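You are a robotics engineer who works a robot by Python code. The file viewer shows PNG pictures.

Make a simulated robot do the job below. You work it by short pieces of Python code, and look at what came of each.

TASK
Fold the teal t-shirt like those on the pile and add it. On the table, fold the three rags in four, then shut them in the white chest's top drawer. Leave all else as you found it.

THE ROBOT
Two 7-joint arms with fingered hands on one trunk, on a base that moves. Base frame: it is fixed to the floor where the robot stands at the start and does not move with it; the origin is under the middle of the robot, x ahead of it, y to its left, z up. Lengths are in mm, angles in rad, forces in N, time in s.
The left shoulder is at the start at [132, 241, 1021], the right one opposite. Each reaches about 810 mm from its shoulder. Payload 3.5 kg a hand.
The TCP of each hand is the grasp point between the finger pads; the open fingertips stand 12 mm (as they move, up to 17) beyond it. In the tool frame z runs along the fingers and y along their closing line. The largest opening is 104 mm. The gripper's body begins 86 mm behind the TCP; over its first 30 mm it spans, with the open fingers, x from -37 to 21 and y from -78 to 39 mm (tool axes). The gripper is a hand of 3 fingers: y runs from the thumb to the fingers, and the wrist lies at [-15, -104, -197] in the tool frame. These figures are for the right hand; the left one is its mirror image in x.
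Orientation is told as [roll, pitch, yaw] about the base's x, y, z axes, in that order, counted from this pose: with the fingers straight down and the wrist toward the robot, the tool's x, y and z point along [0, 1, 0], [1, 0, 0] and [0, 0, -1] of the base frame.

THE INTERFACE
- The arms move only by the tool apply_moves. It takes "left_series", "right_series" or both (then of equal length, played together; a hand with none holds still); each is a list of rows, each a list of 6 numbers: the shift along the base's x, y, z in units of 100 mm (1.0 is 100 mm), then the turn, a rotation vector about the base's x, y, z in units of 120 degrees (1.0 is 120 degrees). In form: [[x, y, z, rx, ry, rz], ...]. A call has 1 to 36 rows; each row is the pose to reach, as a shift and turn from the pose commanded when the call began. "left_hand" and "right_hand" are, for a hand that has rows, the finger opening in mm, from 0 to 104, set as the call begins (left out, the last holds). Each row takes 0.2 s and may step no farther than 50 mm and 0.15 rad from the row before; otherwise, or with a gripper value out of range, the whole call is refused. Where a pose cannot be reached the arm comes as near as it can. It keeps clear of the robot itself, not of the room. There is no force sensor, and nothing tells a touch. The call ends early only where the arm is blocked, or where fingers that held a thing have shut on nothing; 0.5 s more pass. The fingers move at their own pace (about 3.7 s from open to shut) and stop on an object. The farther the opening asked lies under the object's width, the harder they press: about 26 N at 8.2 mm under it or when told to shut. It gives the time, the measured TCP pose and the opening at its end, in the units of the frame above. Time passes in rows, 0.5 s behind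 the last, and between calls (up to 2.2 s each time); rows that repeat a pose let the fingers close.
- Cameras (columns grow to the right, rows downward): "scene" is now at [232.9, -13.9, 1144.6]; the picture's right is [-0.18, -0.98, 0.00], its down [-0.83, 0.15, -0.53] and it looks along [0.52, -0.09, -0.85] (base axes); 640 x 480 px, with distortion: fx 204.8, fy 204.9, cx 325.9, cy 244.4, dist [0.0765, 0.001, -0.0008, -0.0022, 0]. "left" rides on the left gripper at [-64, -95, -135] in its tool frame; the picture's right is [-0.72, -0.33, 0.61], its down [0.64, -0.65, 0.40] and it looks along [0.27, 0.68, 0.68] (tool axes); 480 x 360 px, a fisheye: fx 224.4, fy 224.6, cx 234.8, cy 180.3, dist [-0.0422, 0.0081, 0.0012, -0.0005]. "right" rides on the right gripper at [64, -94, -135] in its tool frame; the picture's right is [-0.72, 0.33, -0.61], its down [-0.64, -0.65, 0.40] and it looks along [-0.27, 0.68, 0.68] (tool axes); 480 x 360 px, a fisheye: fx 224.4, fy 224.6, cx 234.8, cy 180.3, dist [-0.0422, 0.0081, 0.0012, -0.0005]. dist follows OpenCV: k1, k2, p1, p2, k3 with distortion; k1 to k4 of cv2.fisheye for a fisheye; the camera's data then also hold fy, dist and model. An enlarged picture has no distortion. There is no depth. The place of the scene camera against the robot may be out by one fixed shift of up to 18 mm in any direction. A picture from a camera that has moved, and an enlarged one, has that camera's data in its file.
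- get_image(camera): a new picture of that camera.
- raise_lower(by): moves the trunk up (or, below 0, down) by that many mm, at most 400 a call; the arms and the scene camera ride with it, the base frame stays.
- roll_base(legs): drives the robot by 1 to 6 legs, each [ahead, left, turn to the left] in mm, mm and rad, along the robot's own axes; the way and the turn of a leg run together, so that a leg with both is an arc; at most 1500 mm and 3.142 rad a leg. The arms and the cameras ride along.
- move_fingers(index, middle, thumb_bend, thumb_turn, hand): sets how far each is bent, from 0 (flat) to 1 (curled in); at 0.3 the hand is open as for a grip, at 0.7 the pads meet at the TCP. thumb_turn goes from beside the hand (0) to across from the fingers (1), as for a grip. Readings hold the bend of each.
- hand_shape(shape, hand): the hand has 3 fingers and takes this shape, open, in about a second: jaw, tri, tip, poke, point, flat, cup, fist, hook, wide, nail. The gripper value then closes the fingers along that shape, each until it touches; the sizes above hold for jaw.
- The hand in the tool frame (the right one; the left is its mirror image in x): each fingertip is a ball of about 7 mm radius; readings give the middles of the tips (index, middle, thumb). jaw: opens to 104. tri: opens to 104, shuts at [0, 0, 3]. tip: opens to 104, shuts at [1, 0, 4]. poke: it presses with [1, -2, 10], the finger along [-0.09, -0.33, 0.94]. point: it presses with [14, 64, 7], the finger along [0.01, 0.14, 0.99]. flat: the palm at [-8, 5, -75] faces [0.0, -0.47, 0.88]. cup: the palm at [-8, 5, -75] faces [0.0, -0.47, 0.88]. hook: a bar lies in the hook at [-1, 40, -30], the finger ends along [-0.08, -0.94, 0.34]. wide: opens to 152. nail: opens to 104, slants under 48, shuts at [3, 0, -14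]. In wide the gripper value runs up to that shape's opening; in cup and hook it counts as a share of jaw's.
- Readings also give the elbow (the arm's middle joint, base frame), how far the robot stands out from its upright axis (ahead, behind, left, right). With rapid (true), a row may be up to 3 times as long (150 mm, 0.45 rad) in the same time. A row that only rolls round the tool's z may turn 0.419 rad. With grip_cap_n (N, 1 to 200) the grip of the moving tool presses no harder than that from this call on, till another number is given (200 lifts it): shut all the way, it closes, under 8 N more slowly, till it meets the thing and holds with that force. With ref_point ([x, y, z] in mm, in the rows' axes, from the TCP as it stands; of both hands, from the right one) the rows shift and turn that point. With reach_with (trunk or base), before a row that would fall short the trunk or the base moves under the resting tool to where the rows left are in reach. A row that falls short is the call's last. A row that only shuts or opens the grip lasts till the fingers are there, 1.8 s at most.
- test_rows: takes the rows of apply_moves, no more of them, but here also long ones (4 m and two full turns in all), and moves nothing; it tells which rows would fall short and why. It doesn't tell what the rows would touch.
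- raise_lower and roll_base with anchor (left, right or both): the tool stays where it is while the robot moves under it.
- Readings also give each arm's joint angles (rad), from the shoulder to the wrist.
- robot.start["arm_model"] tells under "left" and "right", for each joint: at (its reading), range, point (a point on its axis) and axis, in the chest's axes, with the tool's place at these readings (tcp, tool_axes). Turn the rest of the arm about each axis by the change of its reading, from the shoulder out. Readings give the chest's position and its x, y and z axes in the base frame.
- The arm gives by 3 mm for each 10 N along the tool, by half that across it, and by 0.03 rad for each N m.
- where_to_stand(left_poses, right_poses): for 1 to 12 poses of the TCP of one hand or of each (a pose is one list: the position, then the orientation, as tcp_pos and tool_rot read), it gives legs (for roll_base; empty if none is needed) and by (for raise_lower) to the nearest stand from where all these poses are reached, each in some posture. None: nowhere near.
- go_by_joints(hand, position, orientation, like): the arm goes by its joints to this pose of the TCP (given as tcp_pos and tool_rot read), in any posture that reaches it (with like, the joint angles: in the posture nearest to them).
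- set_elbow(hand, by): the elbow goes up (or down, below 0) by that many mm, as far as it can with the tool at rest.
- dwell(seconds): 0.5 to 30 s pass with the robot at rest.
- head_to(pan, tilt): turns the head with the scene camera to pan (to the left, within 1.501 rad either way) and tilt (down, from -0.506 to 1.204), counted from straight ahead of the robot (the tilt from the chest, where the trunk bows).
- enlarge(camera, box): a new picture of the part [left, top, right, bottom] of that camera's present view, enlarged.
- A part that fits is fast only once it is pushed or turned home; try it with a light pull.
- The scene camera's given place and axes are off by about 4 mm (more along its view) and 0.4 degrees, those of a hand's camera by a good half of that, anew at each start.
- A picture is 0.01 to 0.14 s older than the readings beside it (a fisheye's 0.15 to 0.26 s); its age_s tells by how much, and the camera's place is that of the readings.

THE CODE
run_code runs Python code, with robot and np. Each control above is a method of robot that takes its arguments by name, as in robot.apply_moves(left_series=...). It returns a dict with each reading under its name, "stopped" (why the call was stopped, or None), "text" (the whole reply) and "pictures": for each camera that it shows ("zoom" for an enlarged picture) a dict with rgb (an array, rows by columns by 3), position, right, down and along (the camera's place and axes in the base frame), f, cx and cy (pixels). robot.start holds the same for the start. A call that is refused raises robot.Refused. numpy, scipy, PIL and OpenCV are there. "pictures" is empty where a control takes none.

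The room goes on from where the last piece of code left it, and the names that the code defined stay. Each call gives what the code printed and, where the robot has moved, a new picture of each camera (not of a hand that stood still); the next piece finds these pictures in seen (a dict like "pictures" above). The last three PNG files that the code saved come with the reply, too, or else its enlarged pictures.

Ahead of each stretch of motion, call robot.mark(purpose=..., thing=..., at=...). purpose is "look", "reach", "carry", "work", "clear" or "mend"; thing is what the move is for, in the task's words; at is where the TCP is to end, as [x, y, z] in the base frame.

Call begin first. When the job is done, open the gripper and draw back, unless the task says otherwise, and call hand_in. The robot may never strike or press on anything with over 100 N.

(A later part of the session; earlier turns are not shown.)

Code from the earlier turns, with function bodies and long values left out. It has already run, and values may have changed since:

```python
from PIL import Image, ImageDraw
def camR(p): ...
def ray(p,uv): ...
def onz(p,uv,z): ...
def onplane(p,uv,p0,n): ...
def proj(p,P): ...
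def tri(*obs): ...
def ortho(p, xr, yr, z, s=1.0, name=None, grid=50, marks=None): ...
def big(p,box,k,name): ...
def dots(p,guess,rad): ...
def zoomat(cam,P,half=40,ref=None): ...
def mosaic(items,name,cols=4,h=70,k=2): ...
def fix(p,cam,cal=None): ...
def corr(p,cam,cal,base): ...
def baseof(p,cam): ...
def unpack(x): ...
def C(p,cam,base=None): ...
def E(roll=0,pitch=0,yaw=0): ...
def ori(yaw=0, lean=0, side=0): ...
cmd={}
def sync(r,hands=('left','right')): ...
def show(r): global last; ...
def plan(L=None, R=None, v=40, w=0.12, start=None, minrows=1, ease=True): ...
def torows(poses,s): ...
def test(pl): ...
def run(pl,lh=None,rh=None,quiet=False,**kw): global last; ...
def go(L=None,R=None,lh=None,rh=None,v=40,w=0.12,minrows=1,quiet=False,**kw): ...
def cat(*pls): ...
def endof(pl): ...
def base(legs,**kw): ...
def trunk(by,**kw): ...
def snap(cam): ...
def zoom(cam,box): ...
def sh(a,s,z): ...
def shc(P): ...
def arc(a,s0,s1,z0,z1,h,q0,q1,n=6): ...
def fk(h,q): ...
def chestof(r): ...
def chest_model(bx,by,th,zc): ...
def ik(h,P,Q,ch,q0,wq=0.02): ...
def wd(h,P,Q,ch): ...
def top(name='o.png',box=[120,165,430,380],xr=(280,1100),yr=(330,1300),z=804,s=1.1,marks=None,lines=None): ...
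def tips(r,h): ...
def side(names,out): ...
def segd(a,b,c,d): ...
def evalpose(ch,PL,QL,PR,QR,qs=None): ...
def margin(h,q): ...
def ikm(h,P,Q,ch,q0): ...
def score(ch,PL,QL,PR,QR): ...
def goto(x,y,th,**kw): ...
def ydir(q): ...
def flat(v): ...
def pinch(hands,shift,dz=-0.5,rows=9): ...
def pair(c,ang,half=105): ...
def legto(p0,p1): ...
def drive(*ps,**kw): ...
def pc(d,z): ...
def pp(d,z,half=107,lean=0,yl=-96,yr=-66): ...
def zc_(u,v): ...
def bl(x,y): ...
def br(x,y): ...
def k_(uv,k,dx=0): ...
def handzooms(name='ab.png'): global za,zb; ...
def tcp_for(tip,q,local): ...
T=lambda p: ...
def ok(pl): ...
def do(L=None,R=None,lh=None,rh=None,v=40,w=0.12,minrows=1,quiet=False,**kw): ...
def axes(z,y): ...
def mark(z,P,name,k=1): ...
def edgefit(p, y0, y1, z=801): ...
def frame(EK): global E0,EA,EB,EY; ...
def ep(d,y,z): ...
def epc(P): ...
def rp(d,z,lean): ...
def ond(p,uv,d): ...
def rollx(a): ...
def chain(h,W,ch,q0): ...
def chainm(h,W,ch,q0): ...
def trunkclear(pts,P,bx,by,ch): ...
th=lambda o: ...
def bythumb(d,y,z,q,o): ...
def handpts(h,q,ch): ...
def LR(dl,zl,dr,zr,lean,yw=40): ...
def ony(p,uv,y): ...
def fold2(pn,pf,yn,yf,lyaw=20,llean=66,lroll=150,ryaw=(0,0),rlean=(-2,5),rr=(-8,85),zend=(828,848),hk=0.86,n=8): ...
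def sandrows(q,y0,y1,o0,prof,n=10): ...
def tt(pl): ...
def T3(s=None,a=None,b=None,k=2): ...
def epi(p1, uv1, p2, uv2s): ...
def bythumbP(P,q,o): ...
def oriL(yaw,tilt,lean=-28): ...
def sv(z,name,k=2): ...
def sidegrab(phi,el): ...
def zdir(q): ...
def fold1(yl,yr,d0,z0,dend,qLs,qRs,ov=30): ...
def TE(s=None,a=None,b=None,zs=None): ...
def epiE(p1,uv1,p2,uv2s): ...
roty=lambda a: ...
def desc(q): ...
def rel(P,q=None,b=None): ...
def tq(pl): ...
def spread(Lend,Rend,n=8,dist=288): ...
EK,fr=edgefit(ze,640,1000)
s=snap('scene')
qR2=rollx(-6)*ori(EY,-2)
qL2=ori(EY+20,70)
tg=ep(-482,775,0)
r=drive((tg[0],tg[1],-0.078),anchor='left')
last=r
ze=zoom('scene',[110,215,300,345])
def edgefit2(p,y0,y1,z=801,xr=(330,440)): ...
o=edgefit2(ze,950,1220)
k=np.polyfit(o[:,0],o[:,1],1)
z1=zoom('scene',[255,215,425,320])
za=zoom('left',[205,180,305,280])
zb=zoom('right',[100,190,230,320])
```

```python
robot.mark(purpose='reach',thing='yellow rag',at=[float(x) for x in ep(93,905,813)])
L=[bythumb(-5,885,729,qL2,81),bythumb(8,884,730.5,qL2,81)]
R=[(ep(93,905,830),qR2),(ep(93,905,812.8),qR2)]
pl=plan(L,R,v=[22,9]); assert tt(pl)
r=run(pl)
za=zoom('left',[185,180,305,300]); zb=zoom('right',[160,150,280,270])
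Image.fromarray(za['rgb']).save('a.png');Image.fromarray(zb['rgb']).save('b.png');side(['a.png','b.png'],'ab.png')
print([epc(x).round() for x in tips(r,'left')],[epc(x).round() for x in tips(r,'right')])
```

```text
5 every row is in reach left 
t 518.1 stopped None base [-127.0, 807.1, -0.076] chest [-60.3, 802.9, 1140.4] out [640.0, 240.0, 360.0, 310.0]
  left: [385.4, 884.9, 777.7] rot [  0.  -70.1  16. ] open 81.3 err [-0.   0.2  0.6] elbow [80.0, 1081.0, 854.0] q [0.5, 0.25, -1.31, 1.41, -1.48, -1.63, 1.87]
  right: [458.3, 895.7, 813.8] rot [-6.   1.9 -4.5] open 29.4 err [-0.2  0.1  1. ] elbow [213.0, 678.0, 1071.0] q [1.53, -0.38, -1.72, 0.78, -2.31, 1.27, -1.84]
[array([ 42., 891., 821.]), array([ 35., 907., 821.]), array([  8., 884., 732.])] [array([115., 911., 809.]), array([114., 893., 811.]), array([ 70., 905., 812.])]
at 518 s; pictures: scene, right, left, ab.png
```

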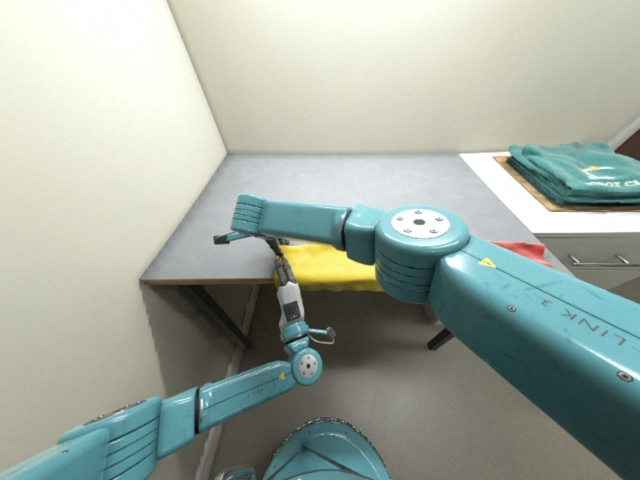

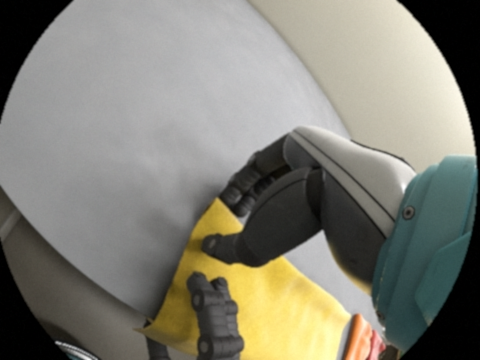

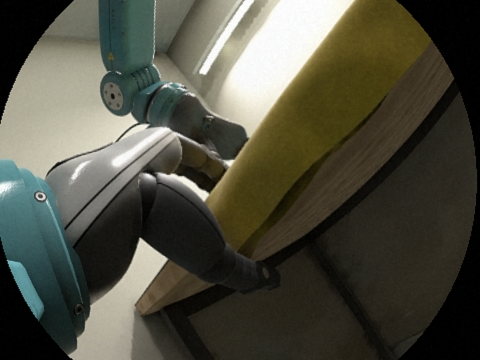

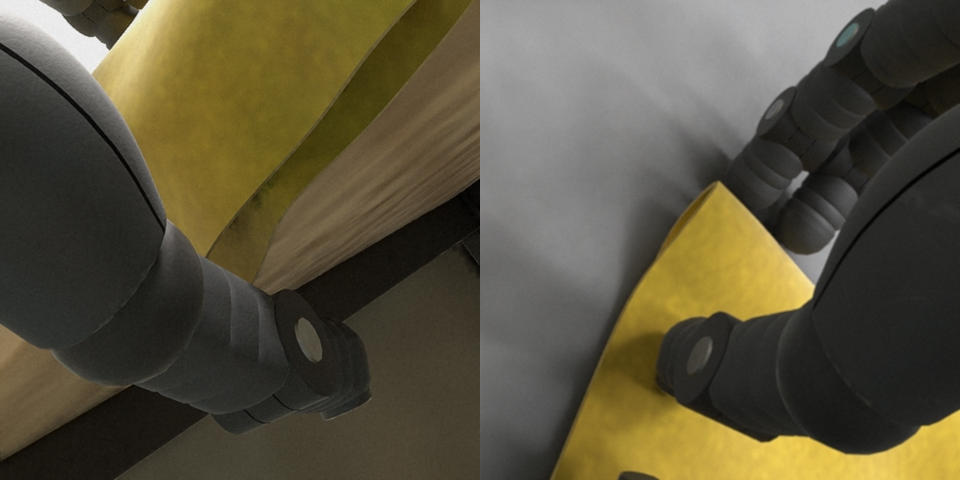

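```python
prof=[(0,8,730.5),(0.2,8,737),(0.4,4,746),(0.8,-8,762),(1.2,-20,779),(1.6,-28,792),(2.0,-30,799),(2.4,-29,801.5),(3.0,-28,802.5)]
Lr=sandrows(qL2,884,886,81,prof,15)
Rr=[(ep(93-15*min(1,(i+1)/5.4),905,812.6),qR2) for i in range(15)]
pl={'left':Lr,'right':Rr}; assert tt(pl)
robot.mark(purpose='work',thing='yellow rag',at=[float(x) for x in Lr[-1][0]])
r=run(pl,lh=0,rh=0)
print(r['left_fingertips'],r['right_fingertips'])
za=zoom('left',[185,160,305,280]); zb=zoom('right',[160,160,280,280])
Image.fromarray(za['rgb']).save('a.png');Image.fromarray(zb['rgb']).save('b.png');side(['a.png','b.png'],'ab.png')
z1=zoom('scene',[255,230,355,305]); sv(z1,'z1.png')
```

```text
15 every row is in reach left 
t 521.6 stopped None base [-127.0, 807.1, -0.076] chest [-60.3, 802.9, 1139.9] out [610.0, 240.0, 370.0, 310.0]
  left: [335.9, 886.0, 811.8] rot [  0.  -70.1  15.9] open 0.0 err [-0.5  0.4  0.8] elbow [61.0, 1104.0, 852.0] q [0.44, 0.32, -1.36, 1.67, -1.54, -1.71, 1.7]
  right: [443.2, 897.4, 814.2] rot [-5.9  2.  -4.3] open 0.0 err [-0.4  0.7  1.6] elbow [216.0, 667.0, 1063.0] q [1.5, -0.34, -1.66, 0.89, -2.39, 1.35, -1.8]
[[-7.6, 3.3, 3.9], [13.4, -0.8, 3.5], [-0.1, -10.8, 3.0]] [[7.1, 3.0, 4.0], [-10.9, 3.6, 4.9], [-1.4, -4.9, 3.9]]
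at 522 s; pictures: scene, right, left, ab.png, z1.png
```

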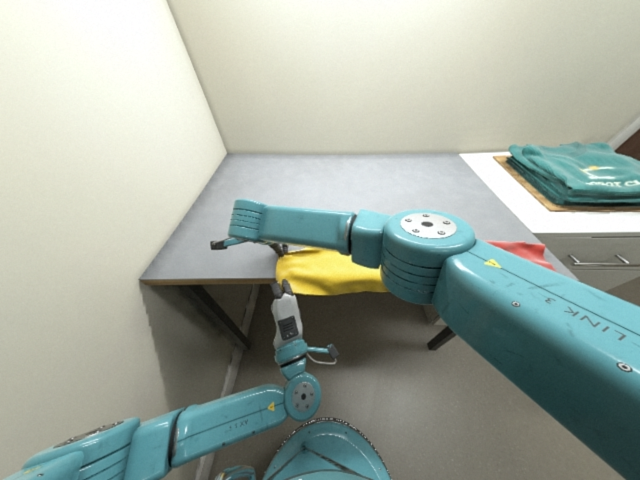

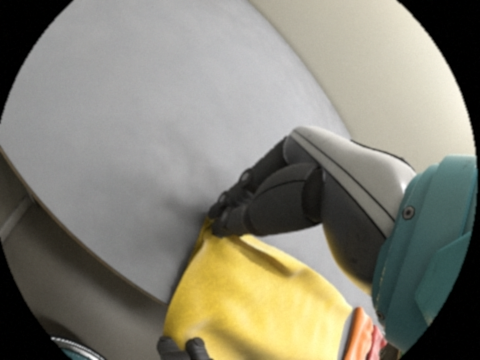

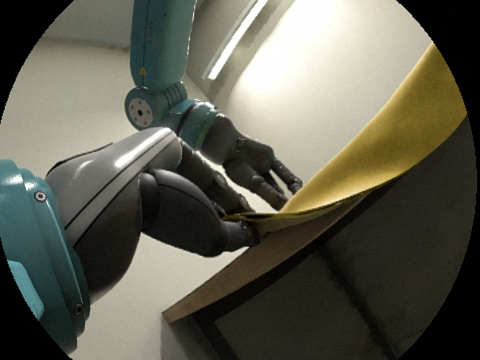

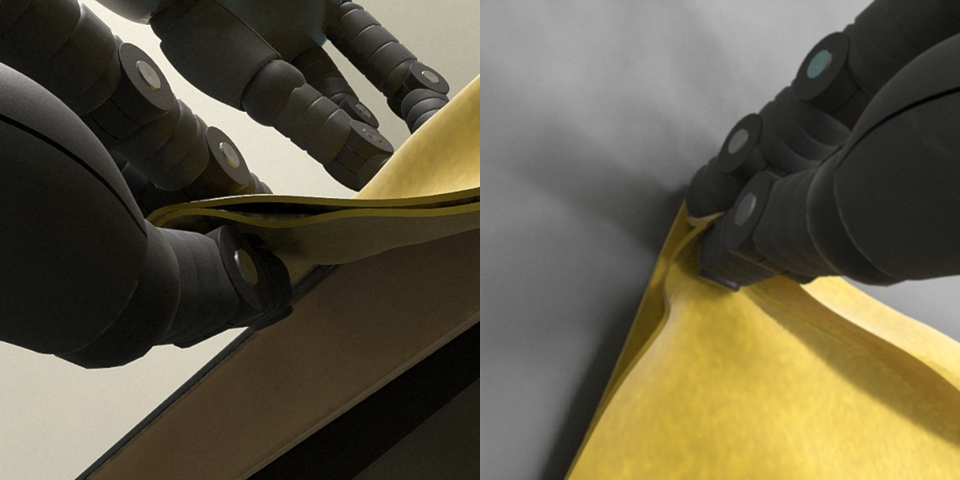

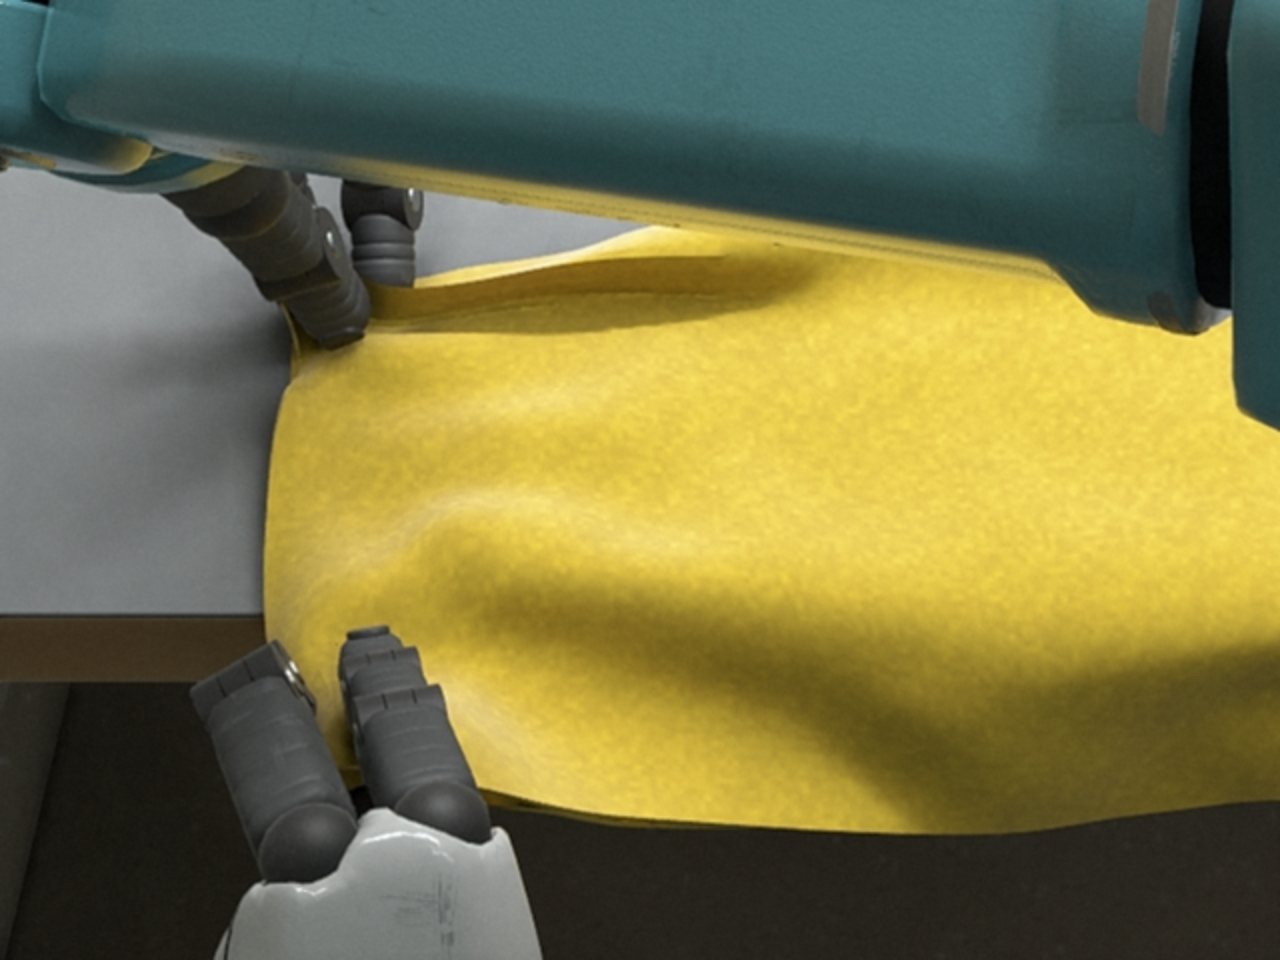

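```python
pn=epc(cmd['left'][0]); pf=epc(cmd['right'][0]); print(pn,pf)
L,R=fold2(pn,pf,621,626,llean=70,lroll=158,rr=(-6,76),zend=(828,852))
n=len(R); R=[(p+EA*7*min(1,(i+1)/3),q) for i,(p,q) in enumerate(R)]
pl=plan(L,R,v=30,w=0.14); assert tt(pl)
o=chainm('left',pl['left'][::3]+[pl['left'][-1]],chestof(last),last['left_joint angles']); print([int(x[2][3][1]) for x in o],[float(round(x[1],2)) for x in o])
print([int(np.linalg.norm(a[0]-b[0])) for a,b in zip(pl['left'],pl['right'])], np.linalg.norm(cmd['left'][0]-cmd['right'][0]))
```

```text
[-28.1 886.  811. ] [ 78.  905.  812.6]
20 every row is in reach left 
[1100, 1108, 1093, 1062, 1031, 1002, 986, 982] [0.5, 0.6, 0.63, 0.59, 0.49, 0.41, 0.35, 0.34]
[108, 109, 110, 111, 112, 113, 113, 114, 114, 114, 114, 114, 114, 114, 114, 114, 114, 114, 115, 115] 107.78230439547734
at 522 s; pictures: scene
```

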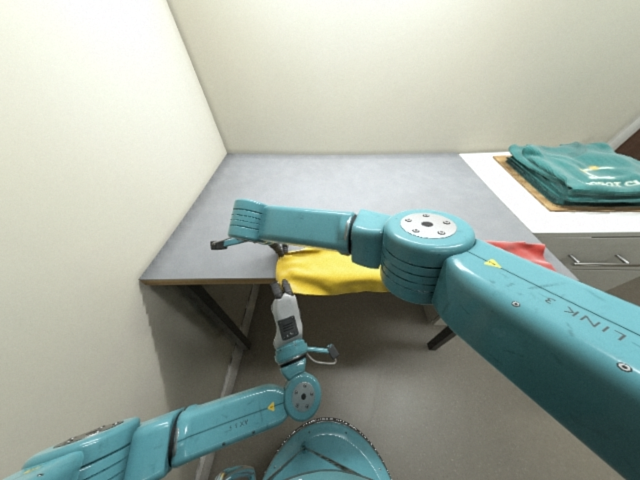

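```python
L,R=fold2(pn,pf,621,626,llean=70,lroll=158,rr=(-6,76),zend=(828,852))
R=[(p+EA*4*min(1,(i+1)/3),q) for i,(p,q) in enumerate(R)]
pl=plan(L,R,v=30,w=0.14); assert tt(pl)
robot.mark(purpose='work',thing='yellow rag',at=[float(x) for x in L[-1][0]])
r=run(pl)
z1=zoom('scene',[300,205,450,318]); sv(z1,'z1.png')
handzooms()
```

```text
20 every row is in reach left 
t 526.3 stopped None base [-127.0, 807.1, -0.076] chest [-60.6, 803.0, 1140.8] out [610.0, 240.0, 300.0, 540.0]
  left: [316.4, 621.1, 828.6] rot [141.7  55.8 -59.2] open 0.0 err [-0.3 -0.3  0.6] elbow [121.0, 983.0, 877.0] q [0.7, -0.06, -1.62, 1.46, -0.92, -1.15, -1.2]
  right: [425.9, 617.6, 852.4] rot [75.9 -1.1 -9.1] open 0.0 err [-0.9 -0.6  0.4] elbow [99.0, 320.0, 1047.0] q [1.32, 0.95, -1.83, 1.58, -2.03, -0.41, -1.61]
at 527 s; pictures: scene, right, left, z1.png, ab.png
```

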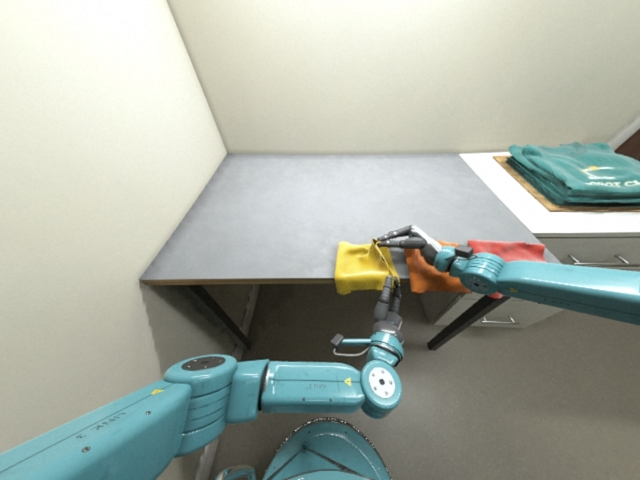

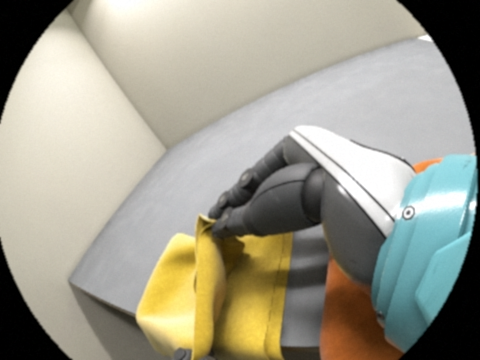

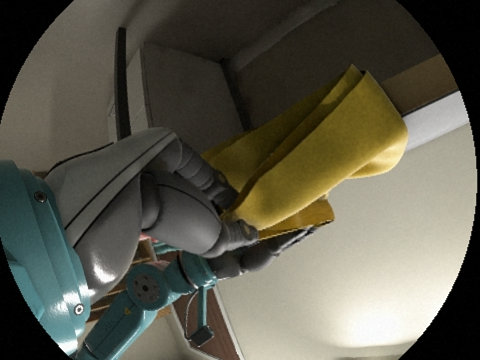

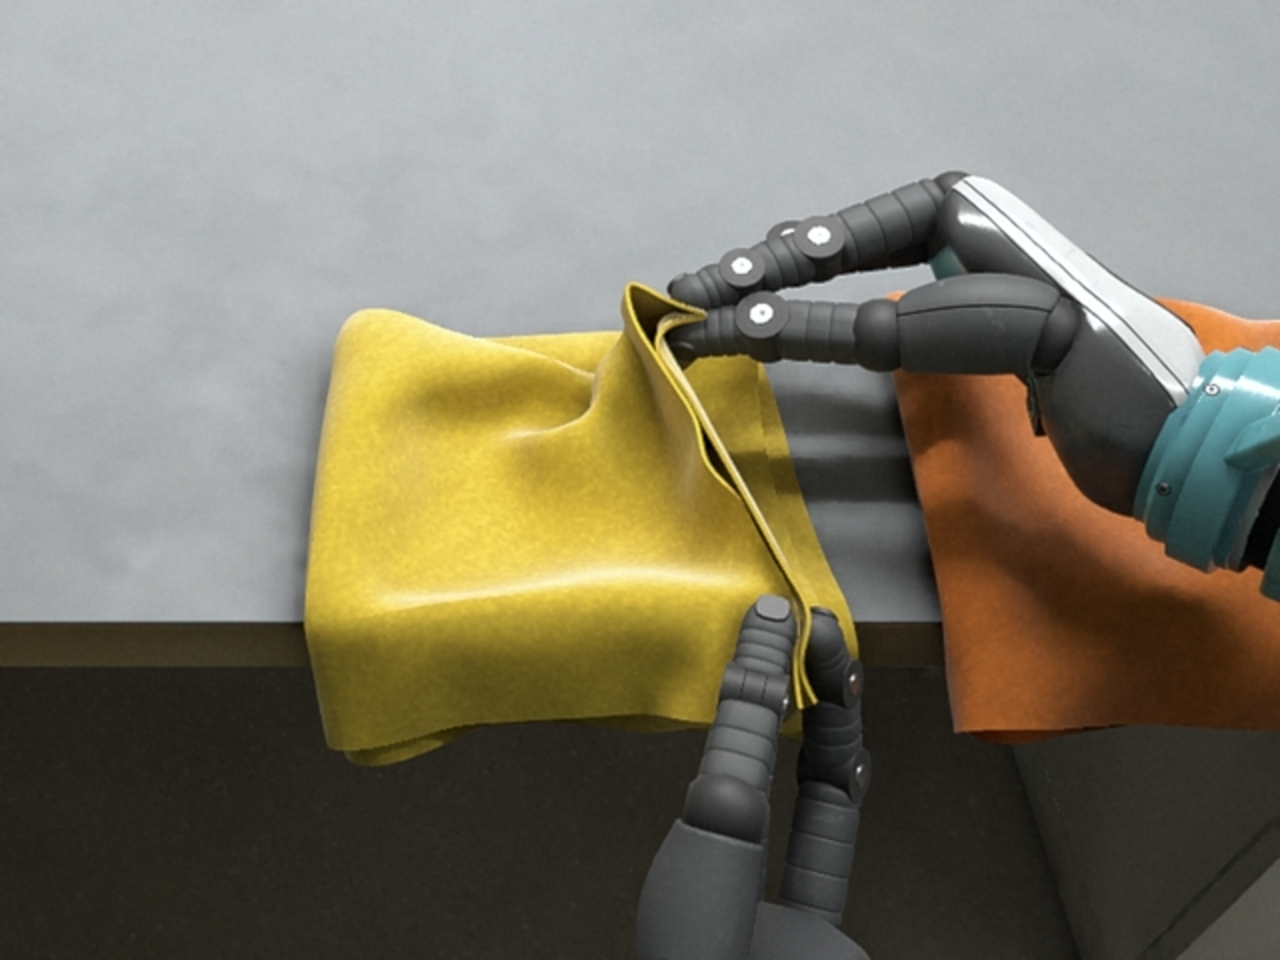

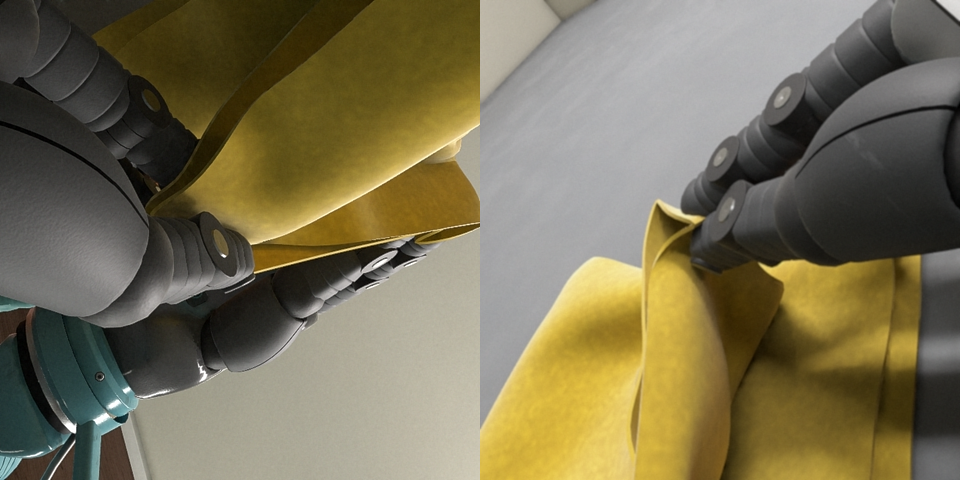

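```python
for u,z in [((306,620),815),((335,340),818),((380,310),825)]: print(epc(onz(z1,k_(u,2),z)).round())
qLf=rollx(168)*ori(EY+20,70)
L=[(ep(-27,612,826),qLf)]; R=[(ep(84,608,846),cmd['right'][1])]
pl=plan(L,R,v=7,w=0.07); assert tt(pl)
r=run(pl)
z1=zoom('scene',[300,205,450,318]); sv(z1,'z1.png')
handzooms()
```

```text
[ -9. 756. 815.]
[100. 743. 818.]
[108. 728. 825.]
3 every row is in reach left 
t 527.5 stopped None base [-127.0, 807.1, -0.076] chest [-60.3, 802.9, 1140.7] out [610.0, 240.0, 300.0, 540.0]
  left: [316.7, 612.7, 826.3] rot [154.1  63.4 -48.4] open 0.0 err [-0.4  0.4  0.3] elbow [123.0, 973.0, 881.0] q [0.72, -0.1, -1.62, 1.45, -0.82, -1.19, -1.41]
  right: [426.9, 600.1, 846.3] rot [75.8 -1.  -9.2] open 0.0 err [-0.6  0.   0.3] elbow [99.0, 318.0, 1051.0] q [1.35, 0.96, -1.88, 1.54, -2.1, -0.47, -1.52]
at 528 s; pictures: scene, right, left, z1.png, ab.png
```

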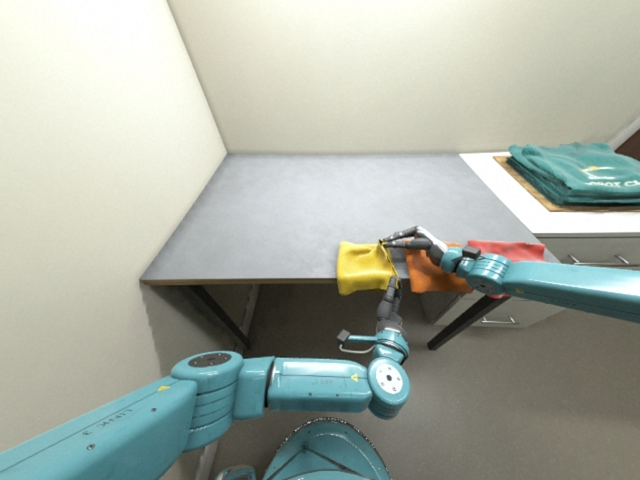

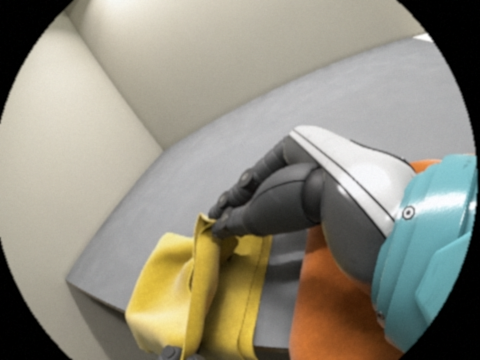

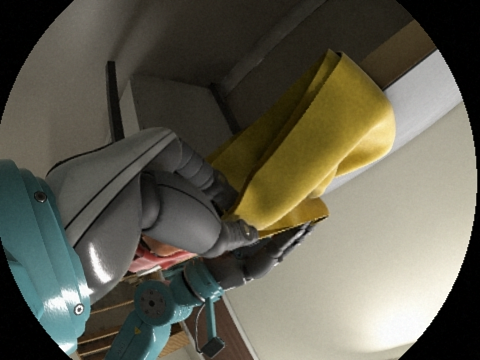

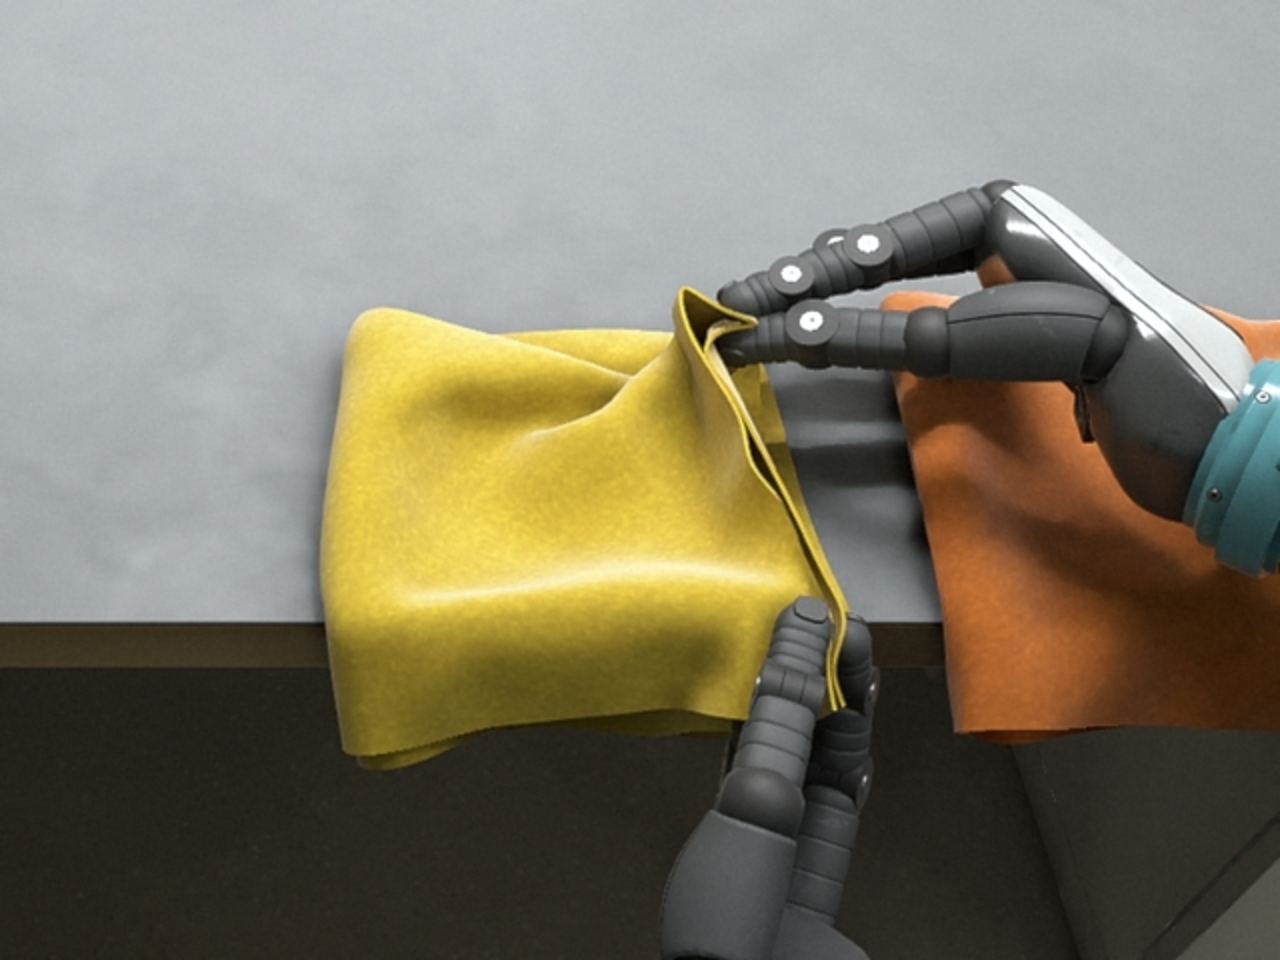

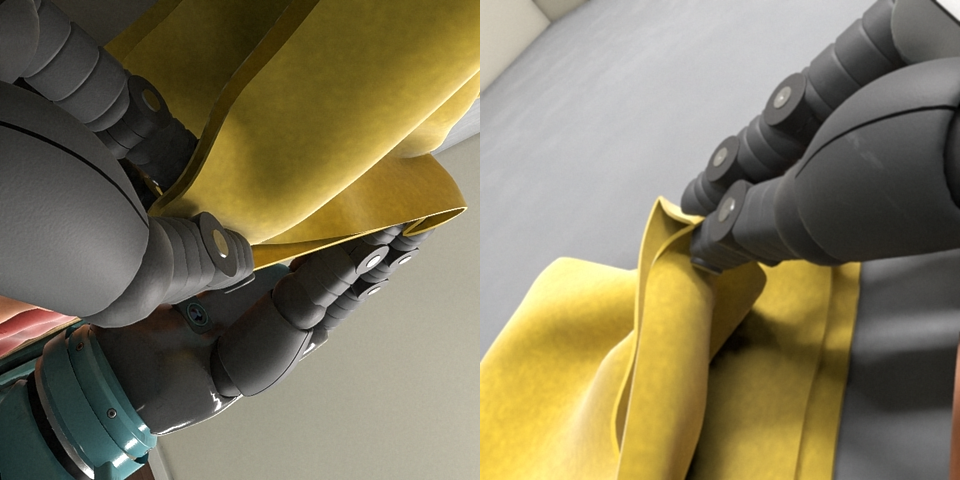

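```python
robot.mark(purpose='clear',thing='yellow rag',at=[float(x) for x in ep(-88,608,804)])
q=cmd['left'][1]
Lr=[(ep(-28,612,825),q),(ep(-28,611,823),q),(ep(-29,610,821),q),(ep(-31,609,818),q),(ep(-37,608,813),q),(ep(-49,607,808),q),(ep(-66,607,805),q),(ep(-86,608,804),q)]
pl={'left':Lr}; assert tt(pl)
r=run(pl,lh=30,quiet=True)
z1=zoom('scene',[300,205,450,318]); sv(z1,'z1.png')
handzooms()
```

```text
8 every row is in reach left
at 530 s; pictures: scene, left, z1.png, ab.png
```

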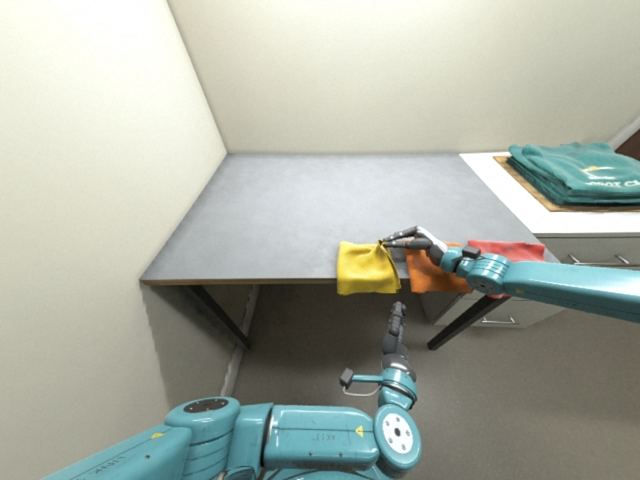

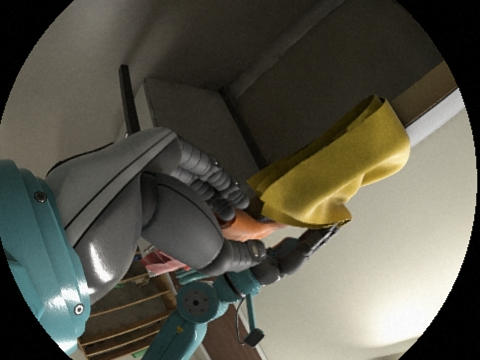

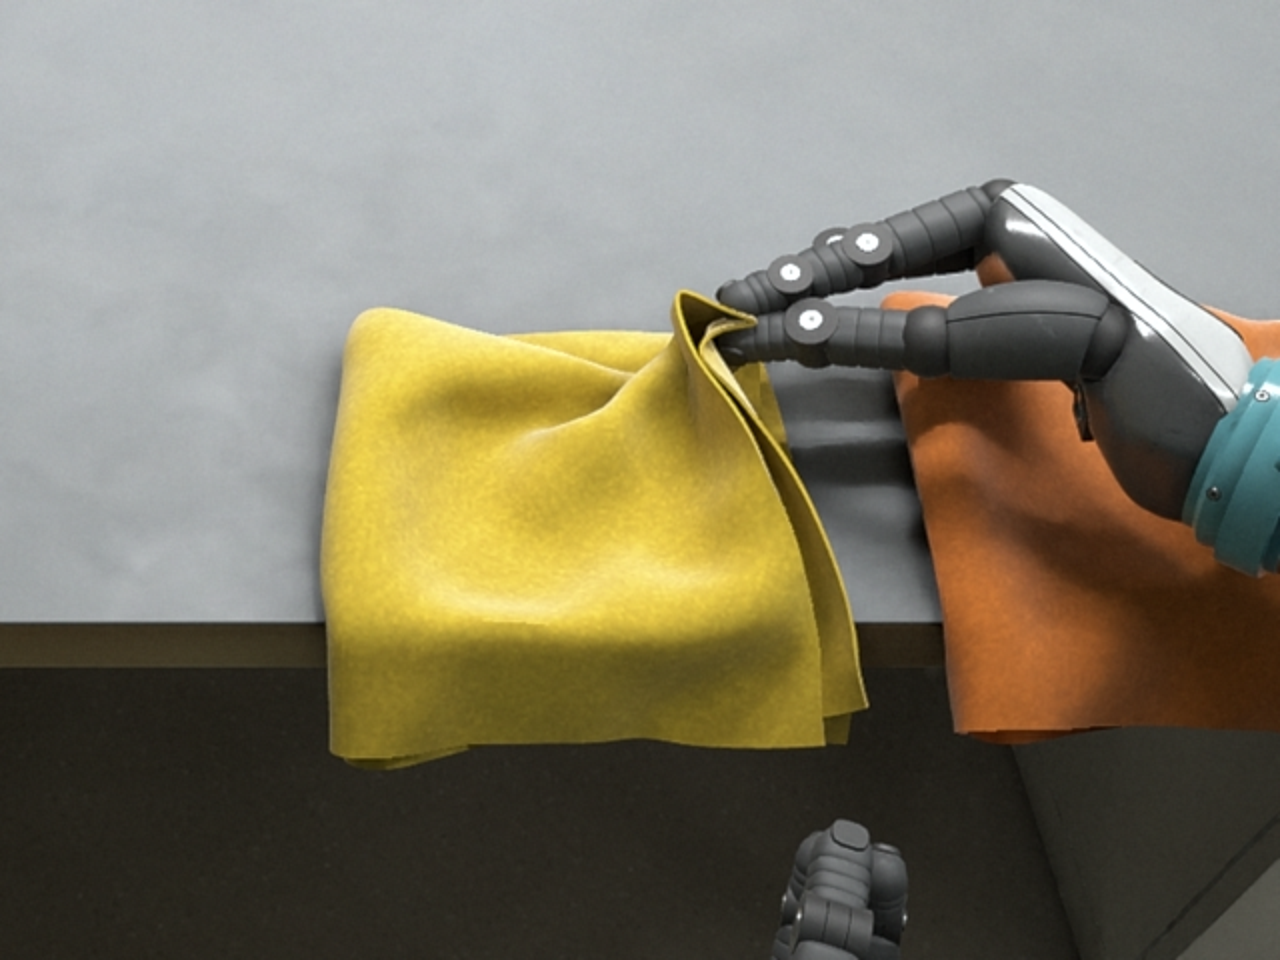

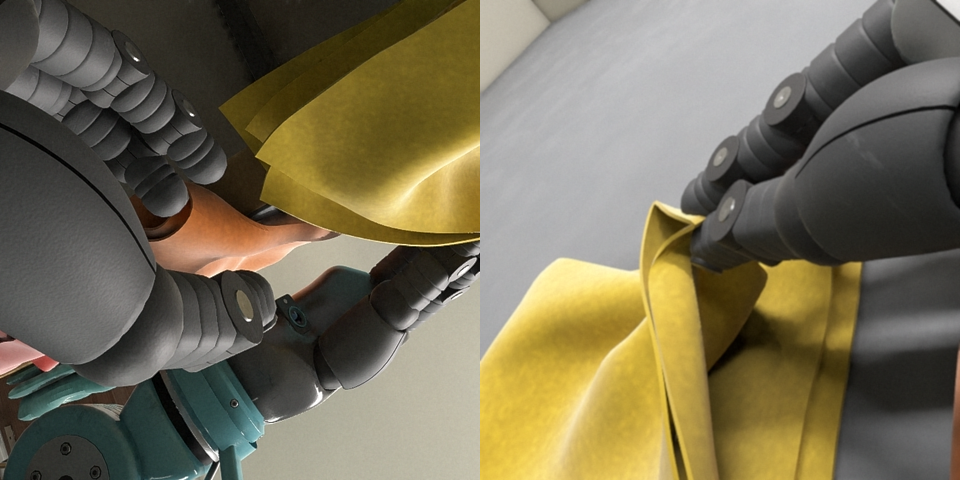

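```python
robot.mark(purpose='clear',thing='yellow rag',at=[float(x) for x in ep(125,560,885)])
q=cmd['right'][1]
Rr=[(ep(87,608,846),q),(ep(91,607,846),q),(ep(96,606,846),q),(ep(101,605,846),q),(ep(107,603,846),q),(ep(113,598,848),q),(ep(119,588,853),q),(ep(123,574,866),q),(ep(125,560,885),q)]
pl={'right':Rr}; assert tt(pl)
r=run(pl,rh=30,quiet=True)
z1=zoom('scene',[300,205,450,318]); sv(z1,'z1.png')
zb=zoom('right',[90,170,260,340]); sv(zb,'zb.png')
```

```text
9 every row is in reach right
at 533 s; pictures: scene, right, z1.png, zb.png
```

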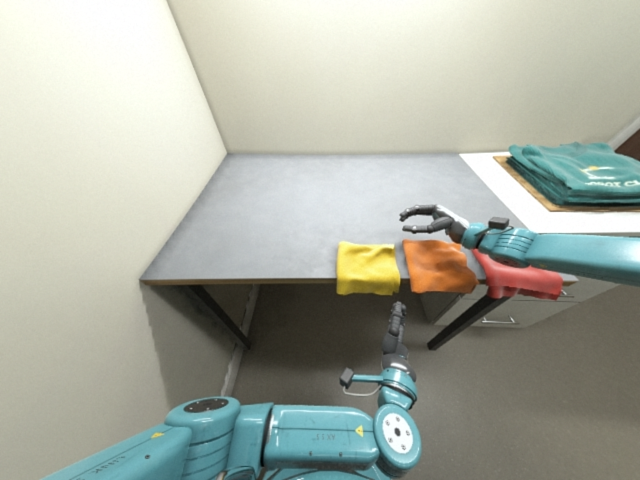

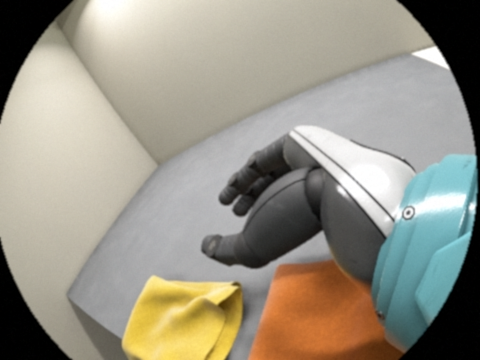

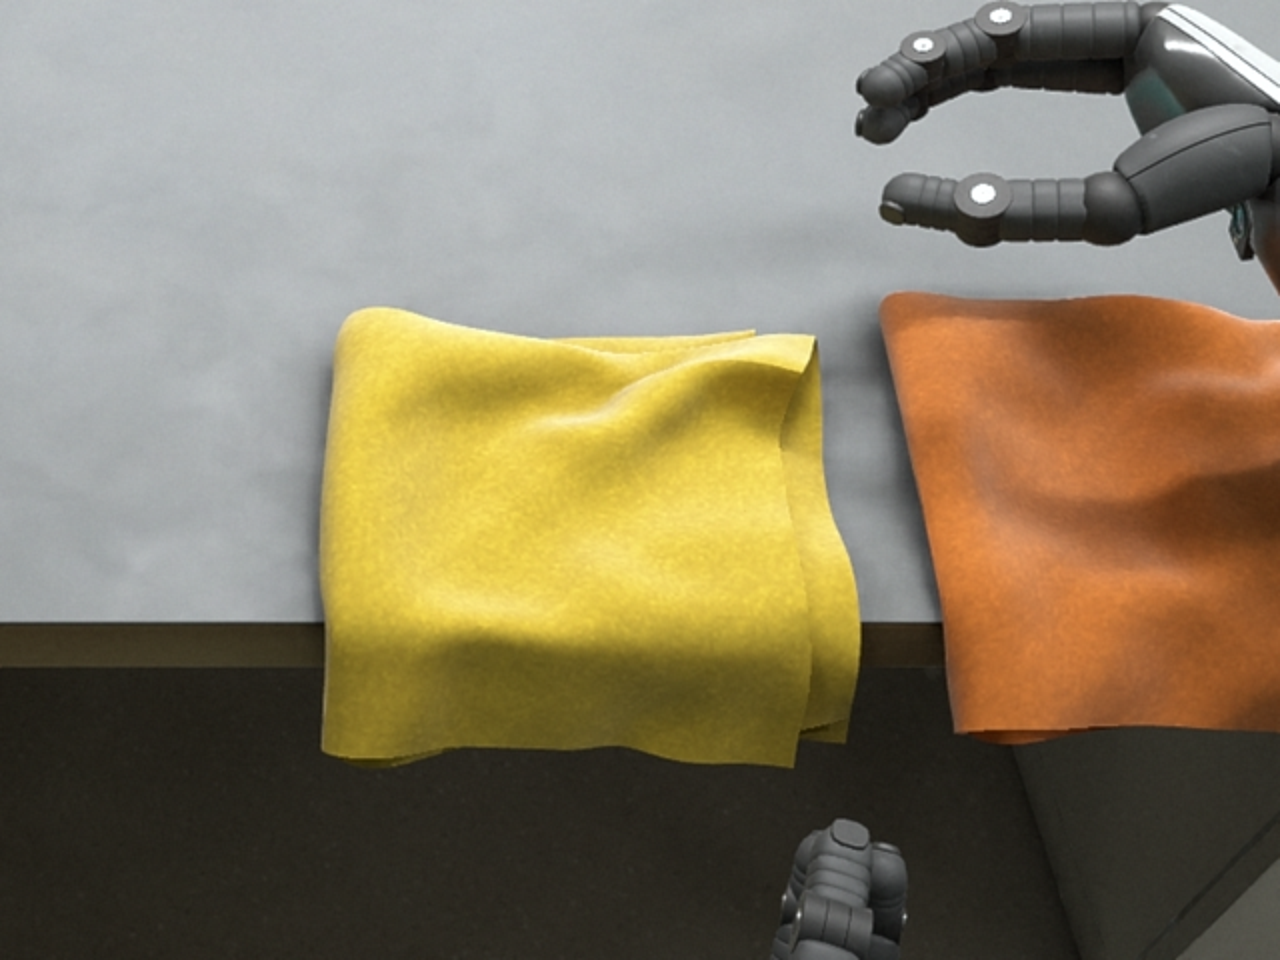

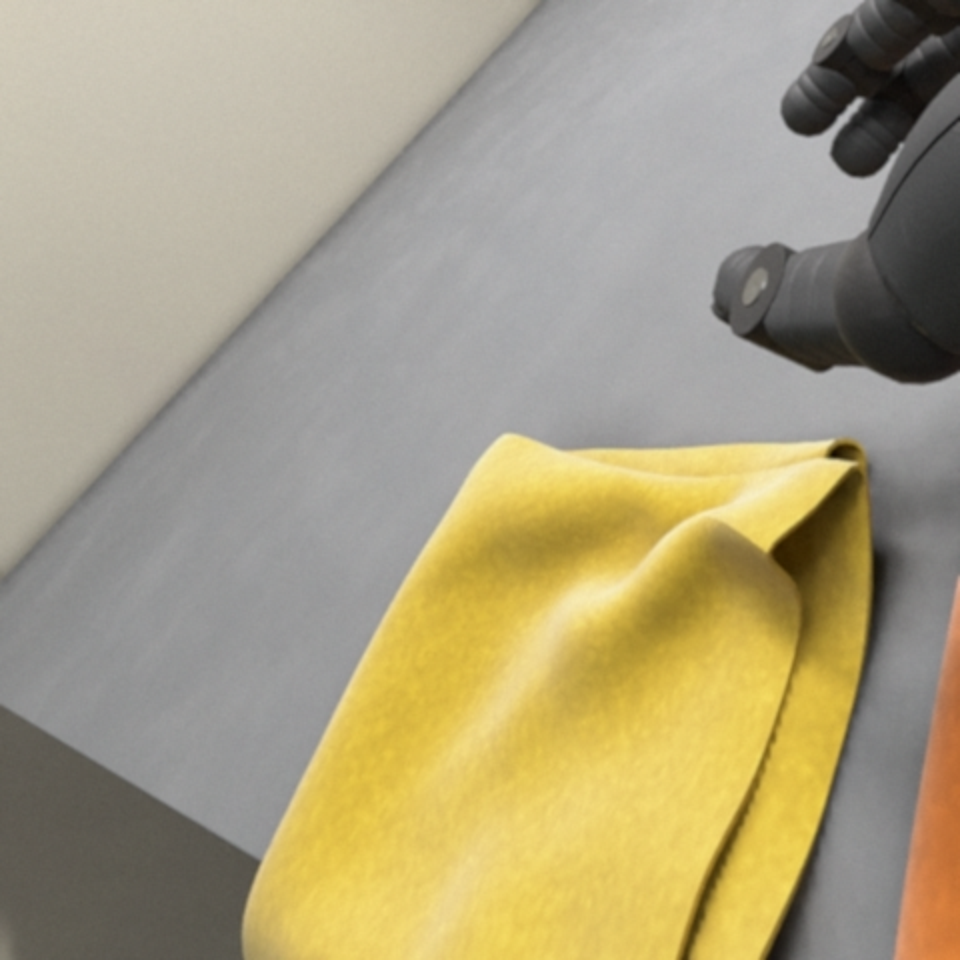

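```python
print(s['position'])
Image.fromarray(s['rgb'][200:340,440:640]).resize((1200,840),Image.BICUBIC).save('c0.png')
zc=zoom('scene',[470,190,639,335]); sv(zc,'zc.png')
print(last['text'])
```

```text
[  52.3  626.7 1276.1]
t: 532.4
left_tcp_pos: [257.8, 613.1, 804.6]
left_tool_rot: [2.688, 1.105, -0.848]
left_opening: 31.4
left_shape: jaw
left_bend: [0.58, 0.59, 0.57, 1.0]
left_fingertips: [[-5.5, 21.5, 4.4], [10.6, 22.0, 4.4], [0.6, -22.9, 3.1]]
left_joint angles: [0.524, -0.106, -1.606, 1.445, -1.009, -1.196, -1.422]
left_elbow: [70.0, 973.0, 856.0]
right_tcp_pos: [464.2, 549.1, 884.8]
right_tool_rot: [1.323, -0.017, -0.161]
right_opening: 31.4
right_shape: jaw
right_bend: [0.59, 0.58, 0.58, 1.0]
right_fingertips: [[5.8, 22.1, 3.7], [-10.4, 22.2, 4.0], [0.4, -22.8, 2.1]]
right_joint angles: [1.553, 0.951, -2.04, 1.377, -2.288, -0.565, -1.175]
right_elbow: [113.0, 317.0, 1084.0]
right joints allow a turn about the tool's z of: [0.698, -0.873]
trunk travel left (down, up): [-234.0, 520.0]
robot x, y, heading: [-127.0, 807.1, -0.076]
stands out: [670.0, 240.0, 300.0, 540.0]
chest position: [-60.3, 802.9, 1140.7]
chest axes: [[0.9798, -0.0743, -0.1857], [0.0757, 0.9971, 0.0], [0.1852, -0.0141, 0.9826]]
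head pan, tilt: [0.002, 0.85]
at 533 s; pictures: c0.png, zc.png
```

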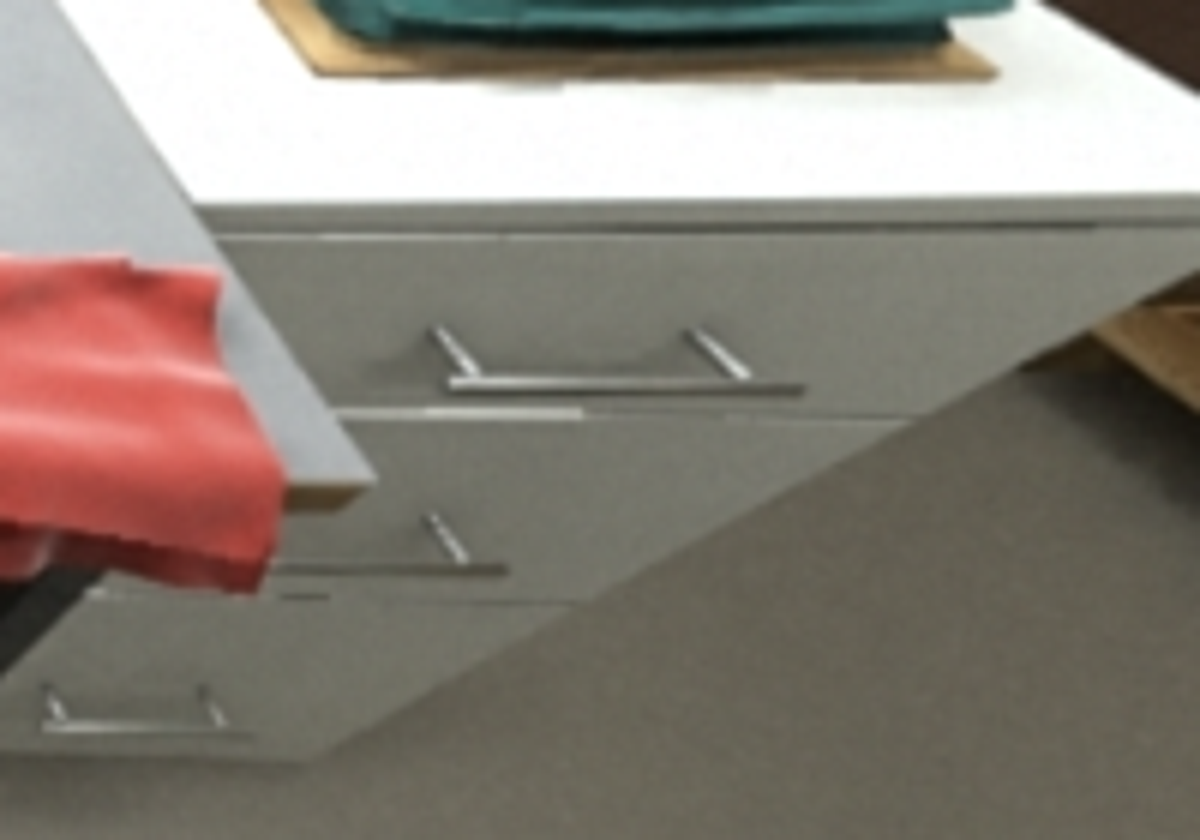

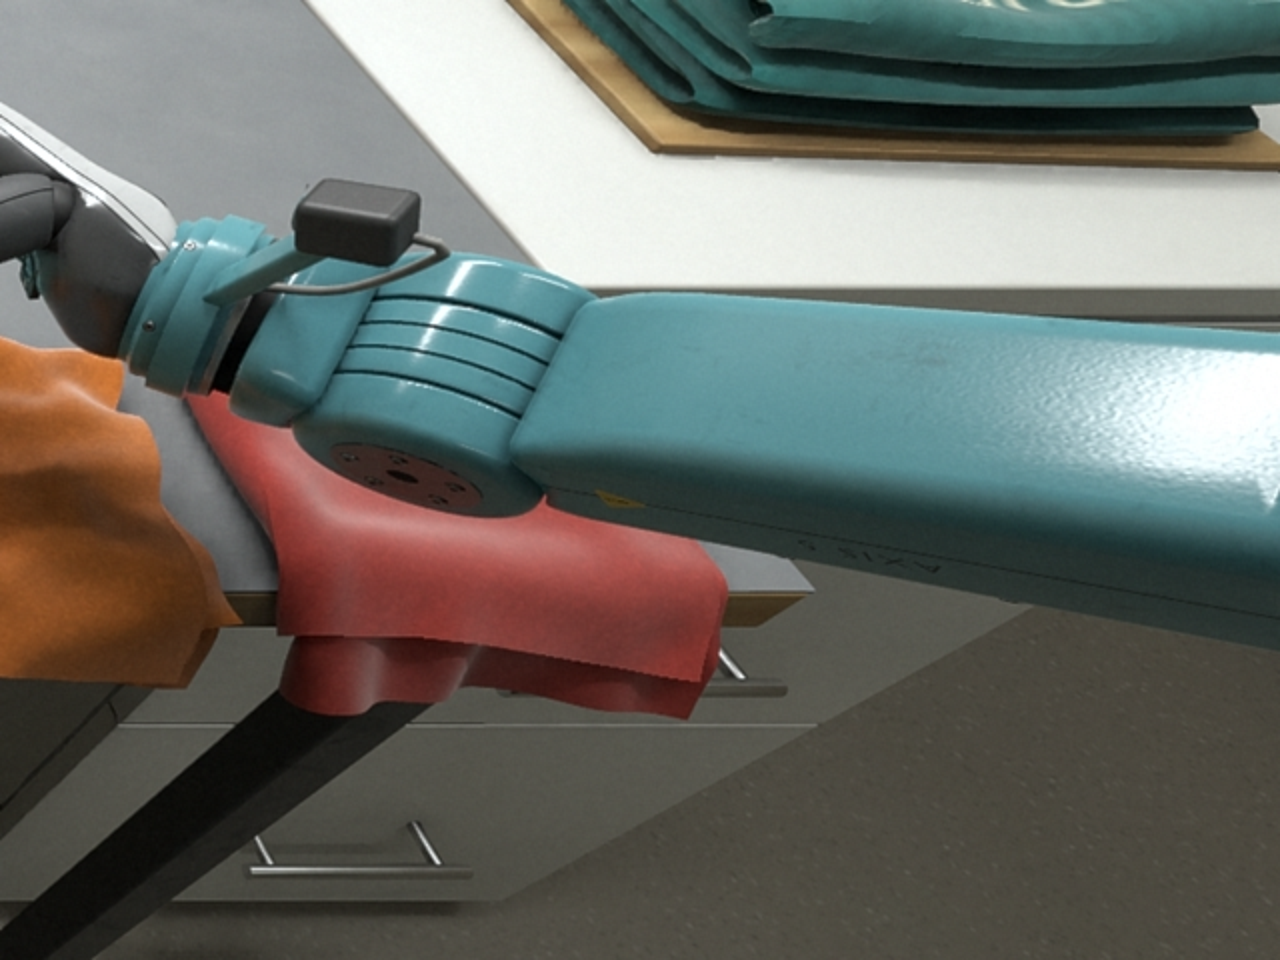

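```python
c6=lambda u:(440+(u[0]+.5)/6-.5,200+(u[1]+.5)/6-.5)
for u in [(195,205),(700,200),(1195,192)]: print('top edge',epc(onz(s,c6(u),808)).round())
print(epc(onz(zc,k_((565,289),2),808)).round(),epc(onz(zc,k_((1270,288),2),808)).round())
D=150
for n,u in [('gap top',(700,232)),('post L',(433,328)),('post R',(690,330)),('gap1',(700,415)),('gap1 right end',(922,420)),('gap2',(500,603)),('bottom',(300,762))]: print(n,epc(ond(s,c6(u),D)).round())
for dd in (D-30,D-38,D-45):
    print(dd,[epc(ond(s,c6(u),dd)).round().tolist() for u in [(448,384),(480,384),(752,387),(803,390)]])
```

```text
top edge [162. 155. 808.]
top edge [163. -75. 808.]
top edge [ 165. -276.  808.]
[153. 167. 808.] [ 153. -151.  808.]
gap top [150. -74. 798.]
post L [150.  -5. 722.]
post R [ 150. -130.  721.]
gap1 [ 150. -196.  643.]
gap1 right end [ 150. -307.  640.]
gap2 [ 150. -253.  404.]
bottom [ 150. -298.   85.]
120 [[120.0, -2.0, 712.0], [120.0, -17.0, 712.0], [120.0, -145.0, 712.0], [120.0, -170.0, 709.0]]
112 [[112.0, 10.0, 723.0], [112.0, -5.0, 723.0], [112.0, -130.0, 723.0], [112.0, -154.0, 720.0]]
105 [[105.0, 20.0, 732.0], [105.0, 5.0, 733.0], [105.0, -117.0, 732.0], [105.0, -141.0, 730.0]]
at 533 s; pictures: none, as the robot has not moved
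```

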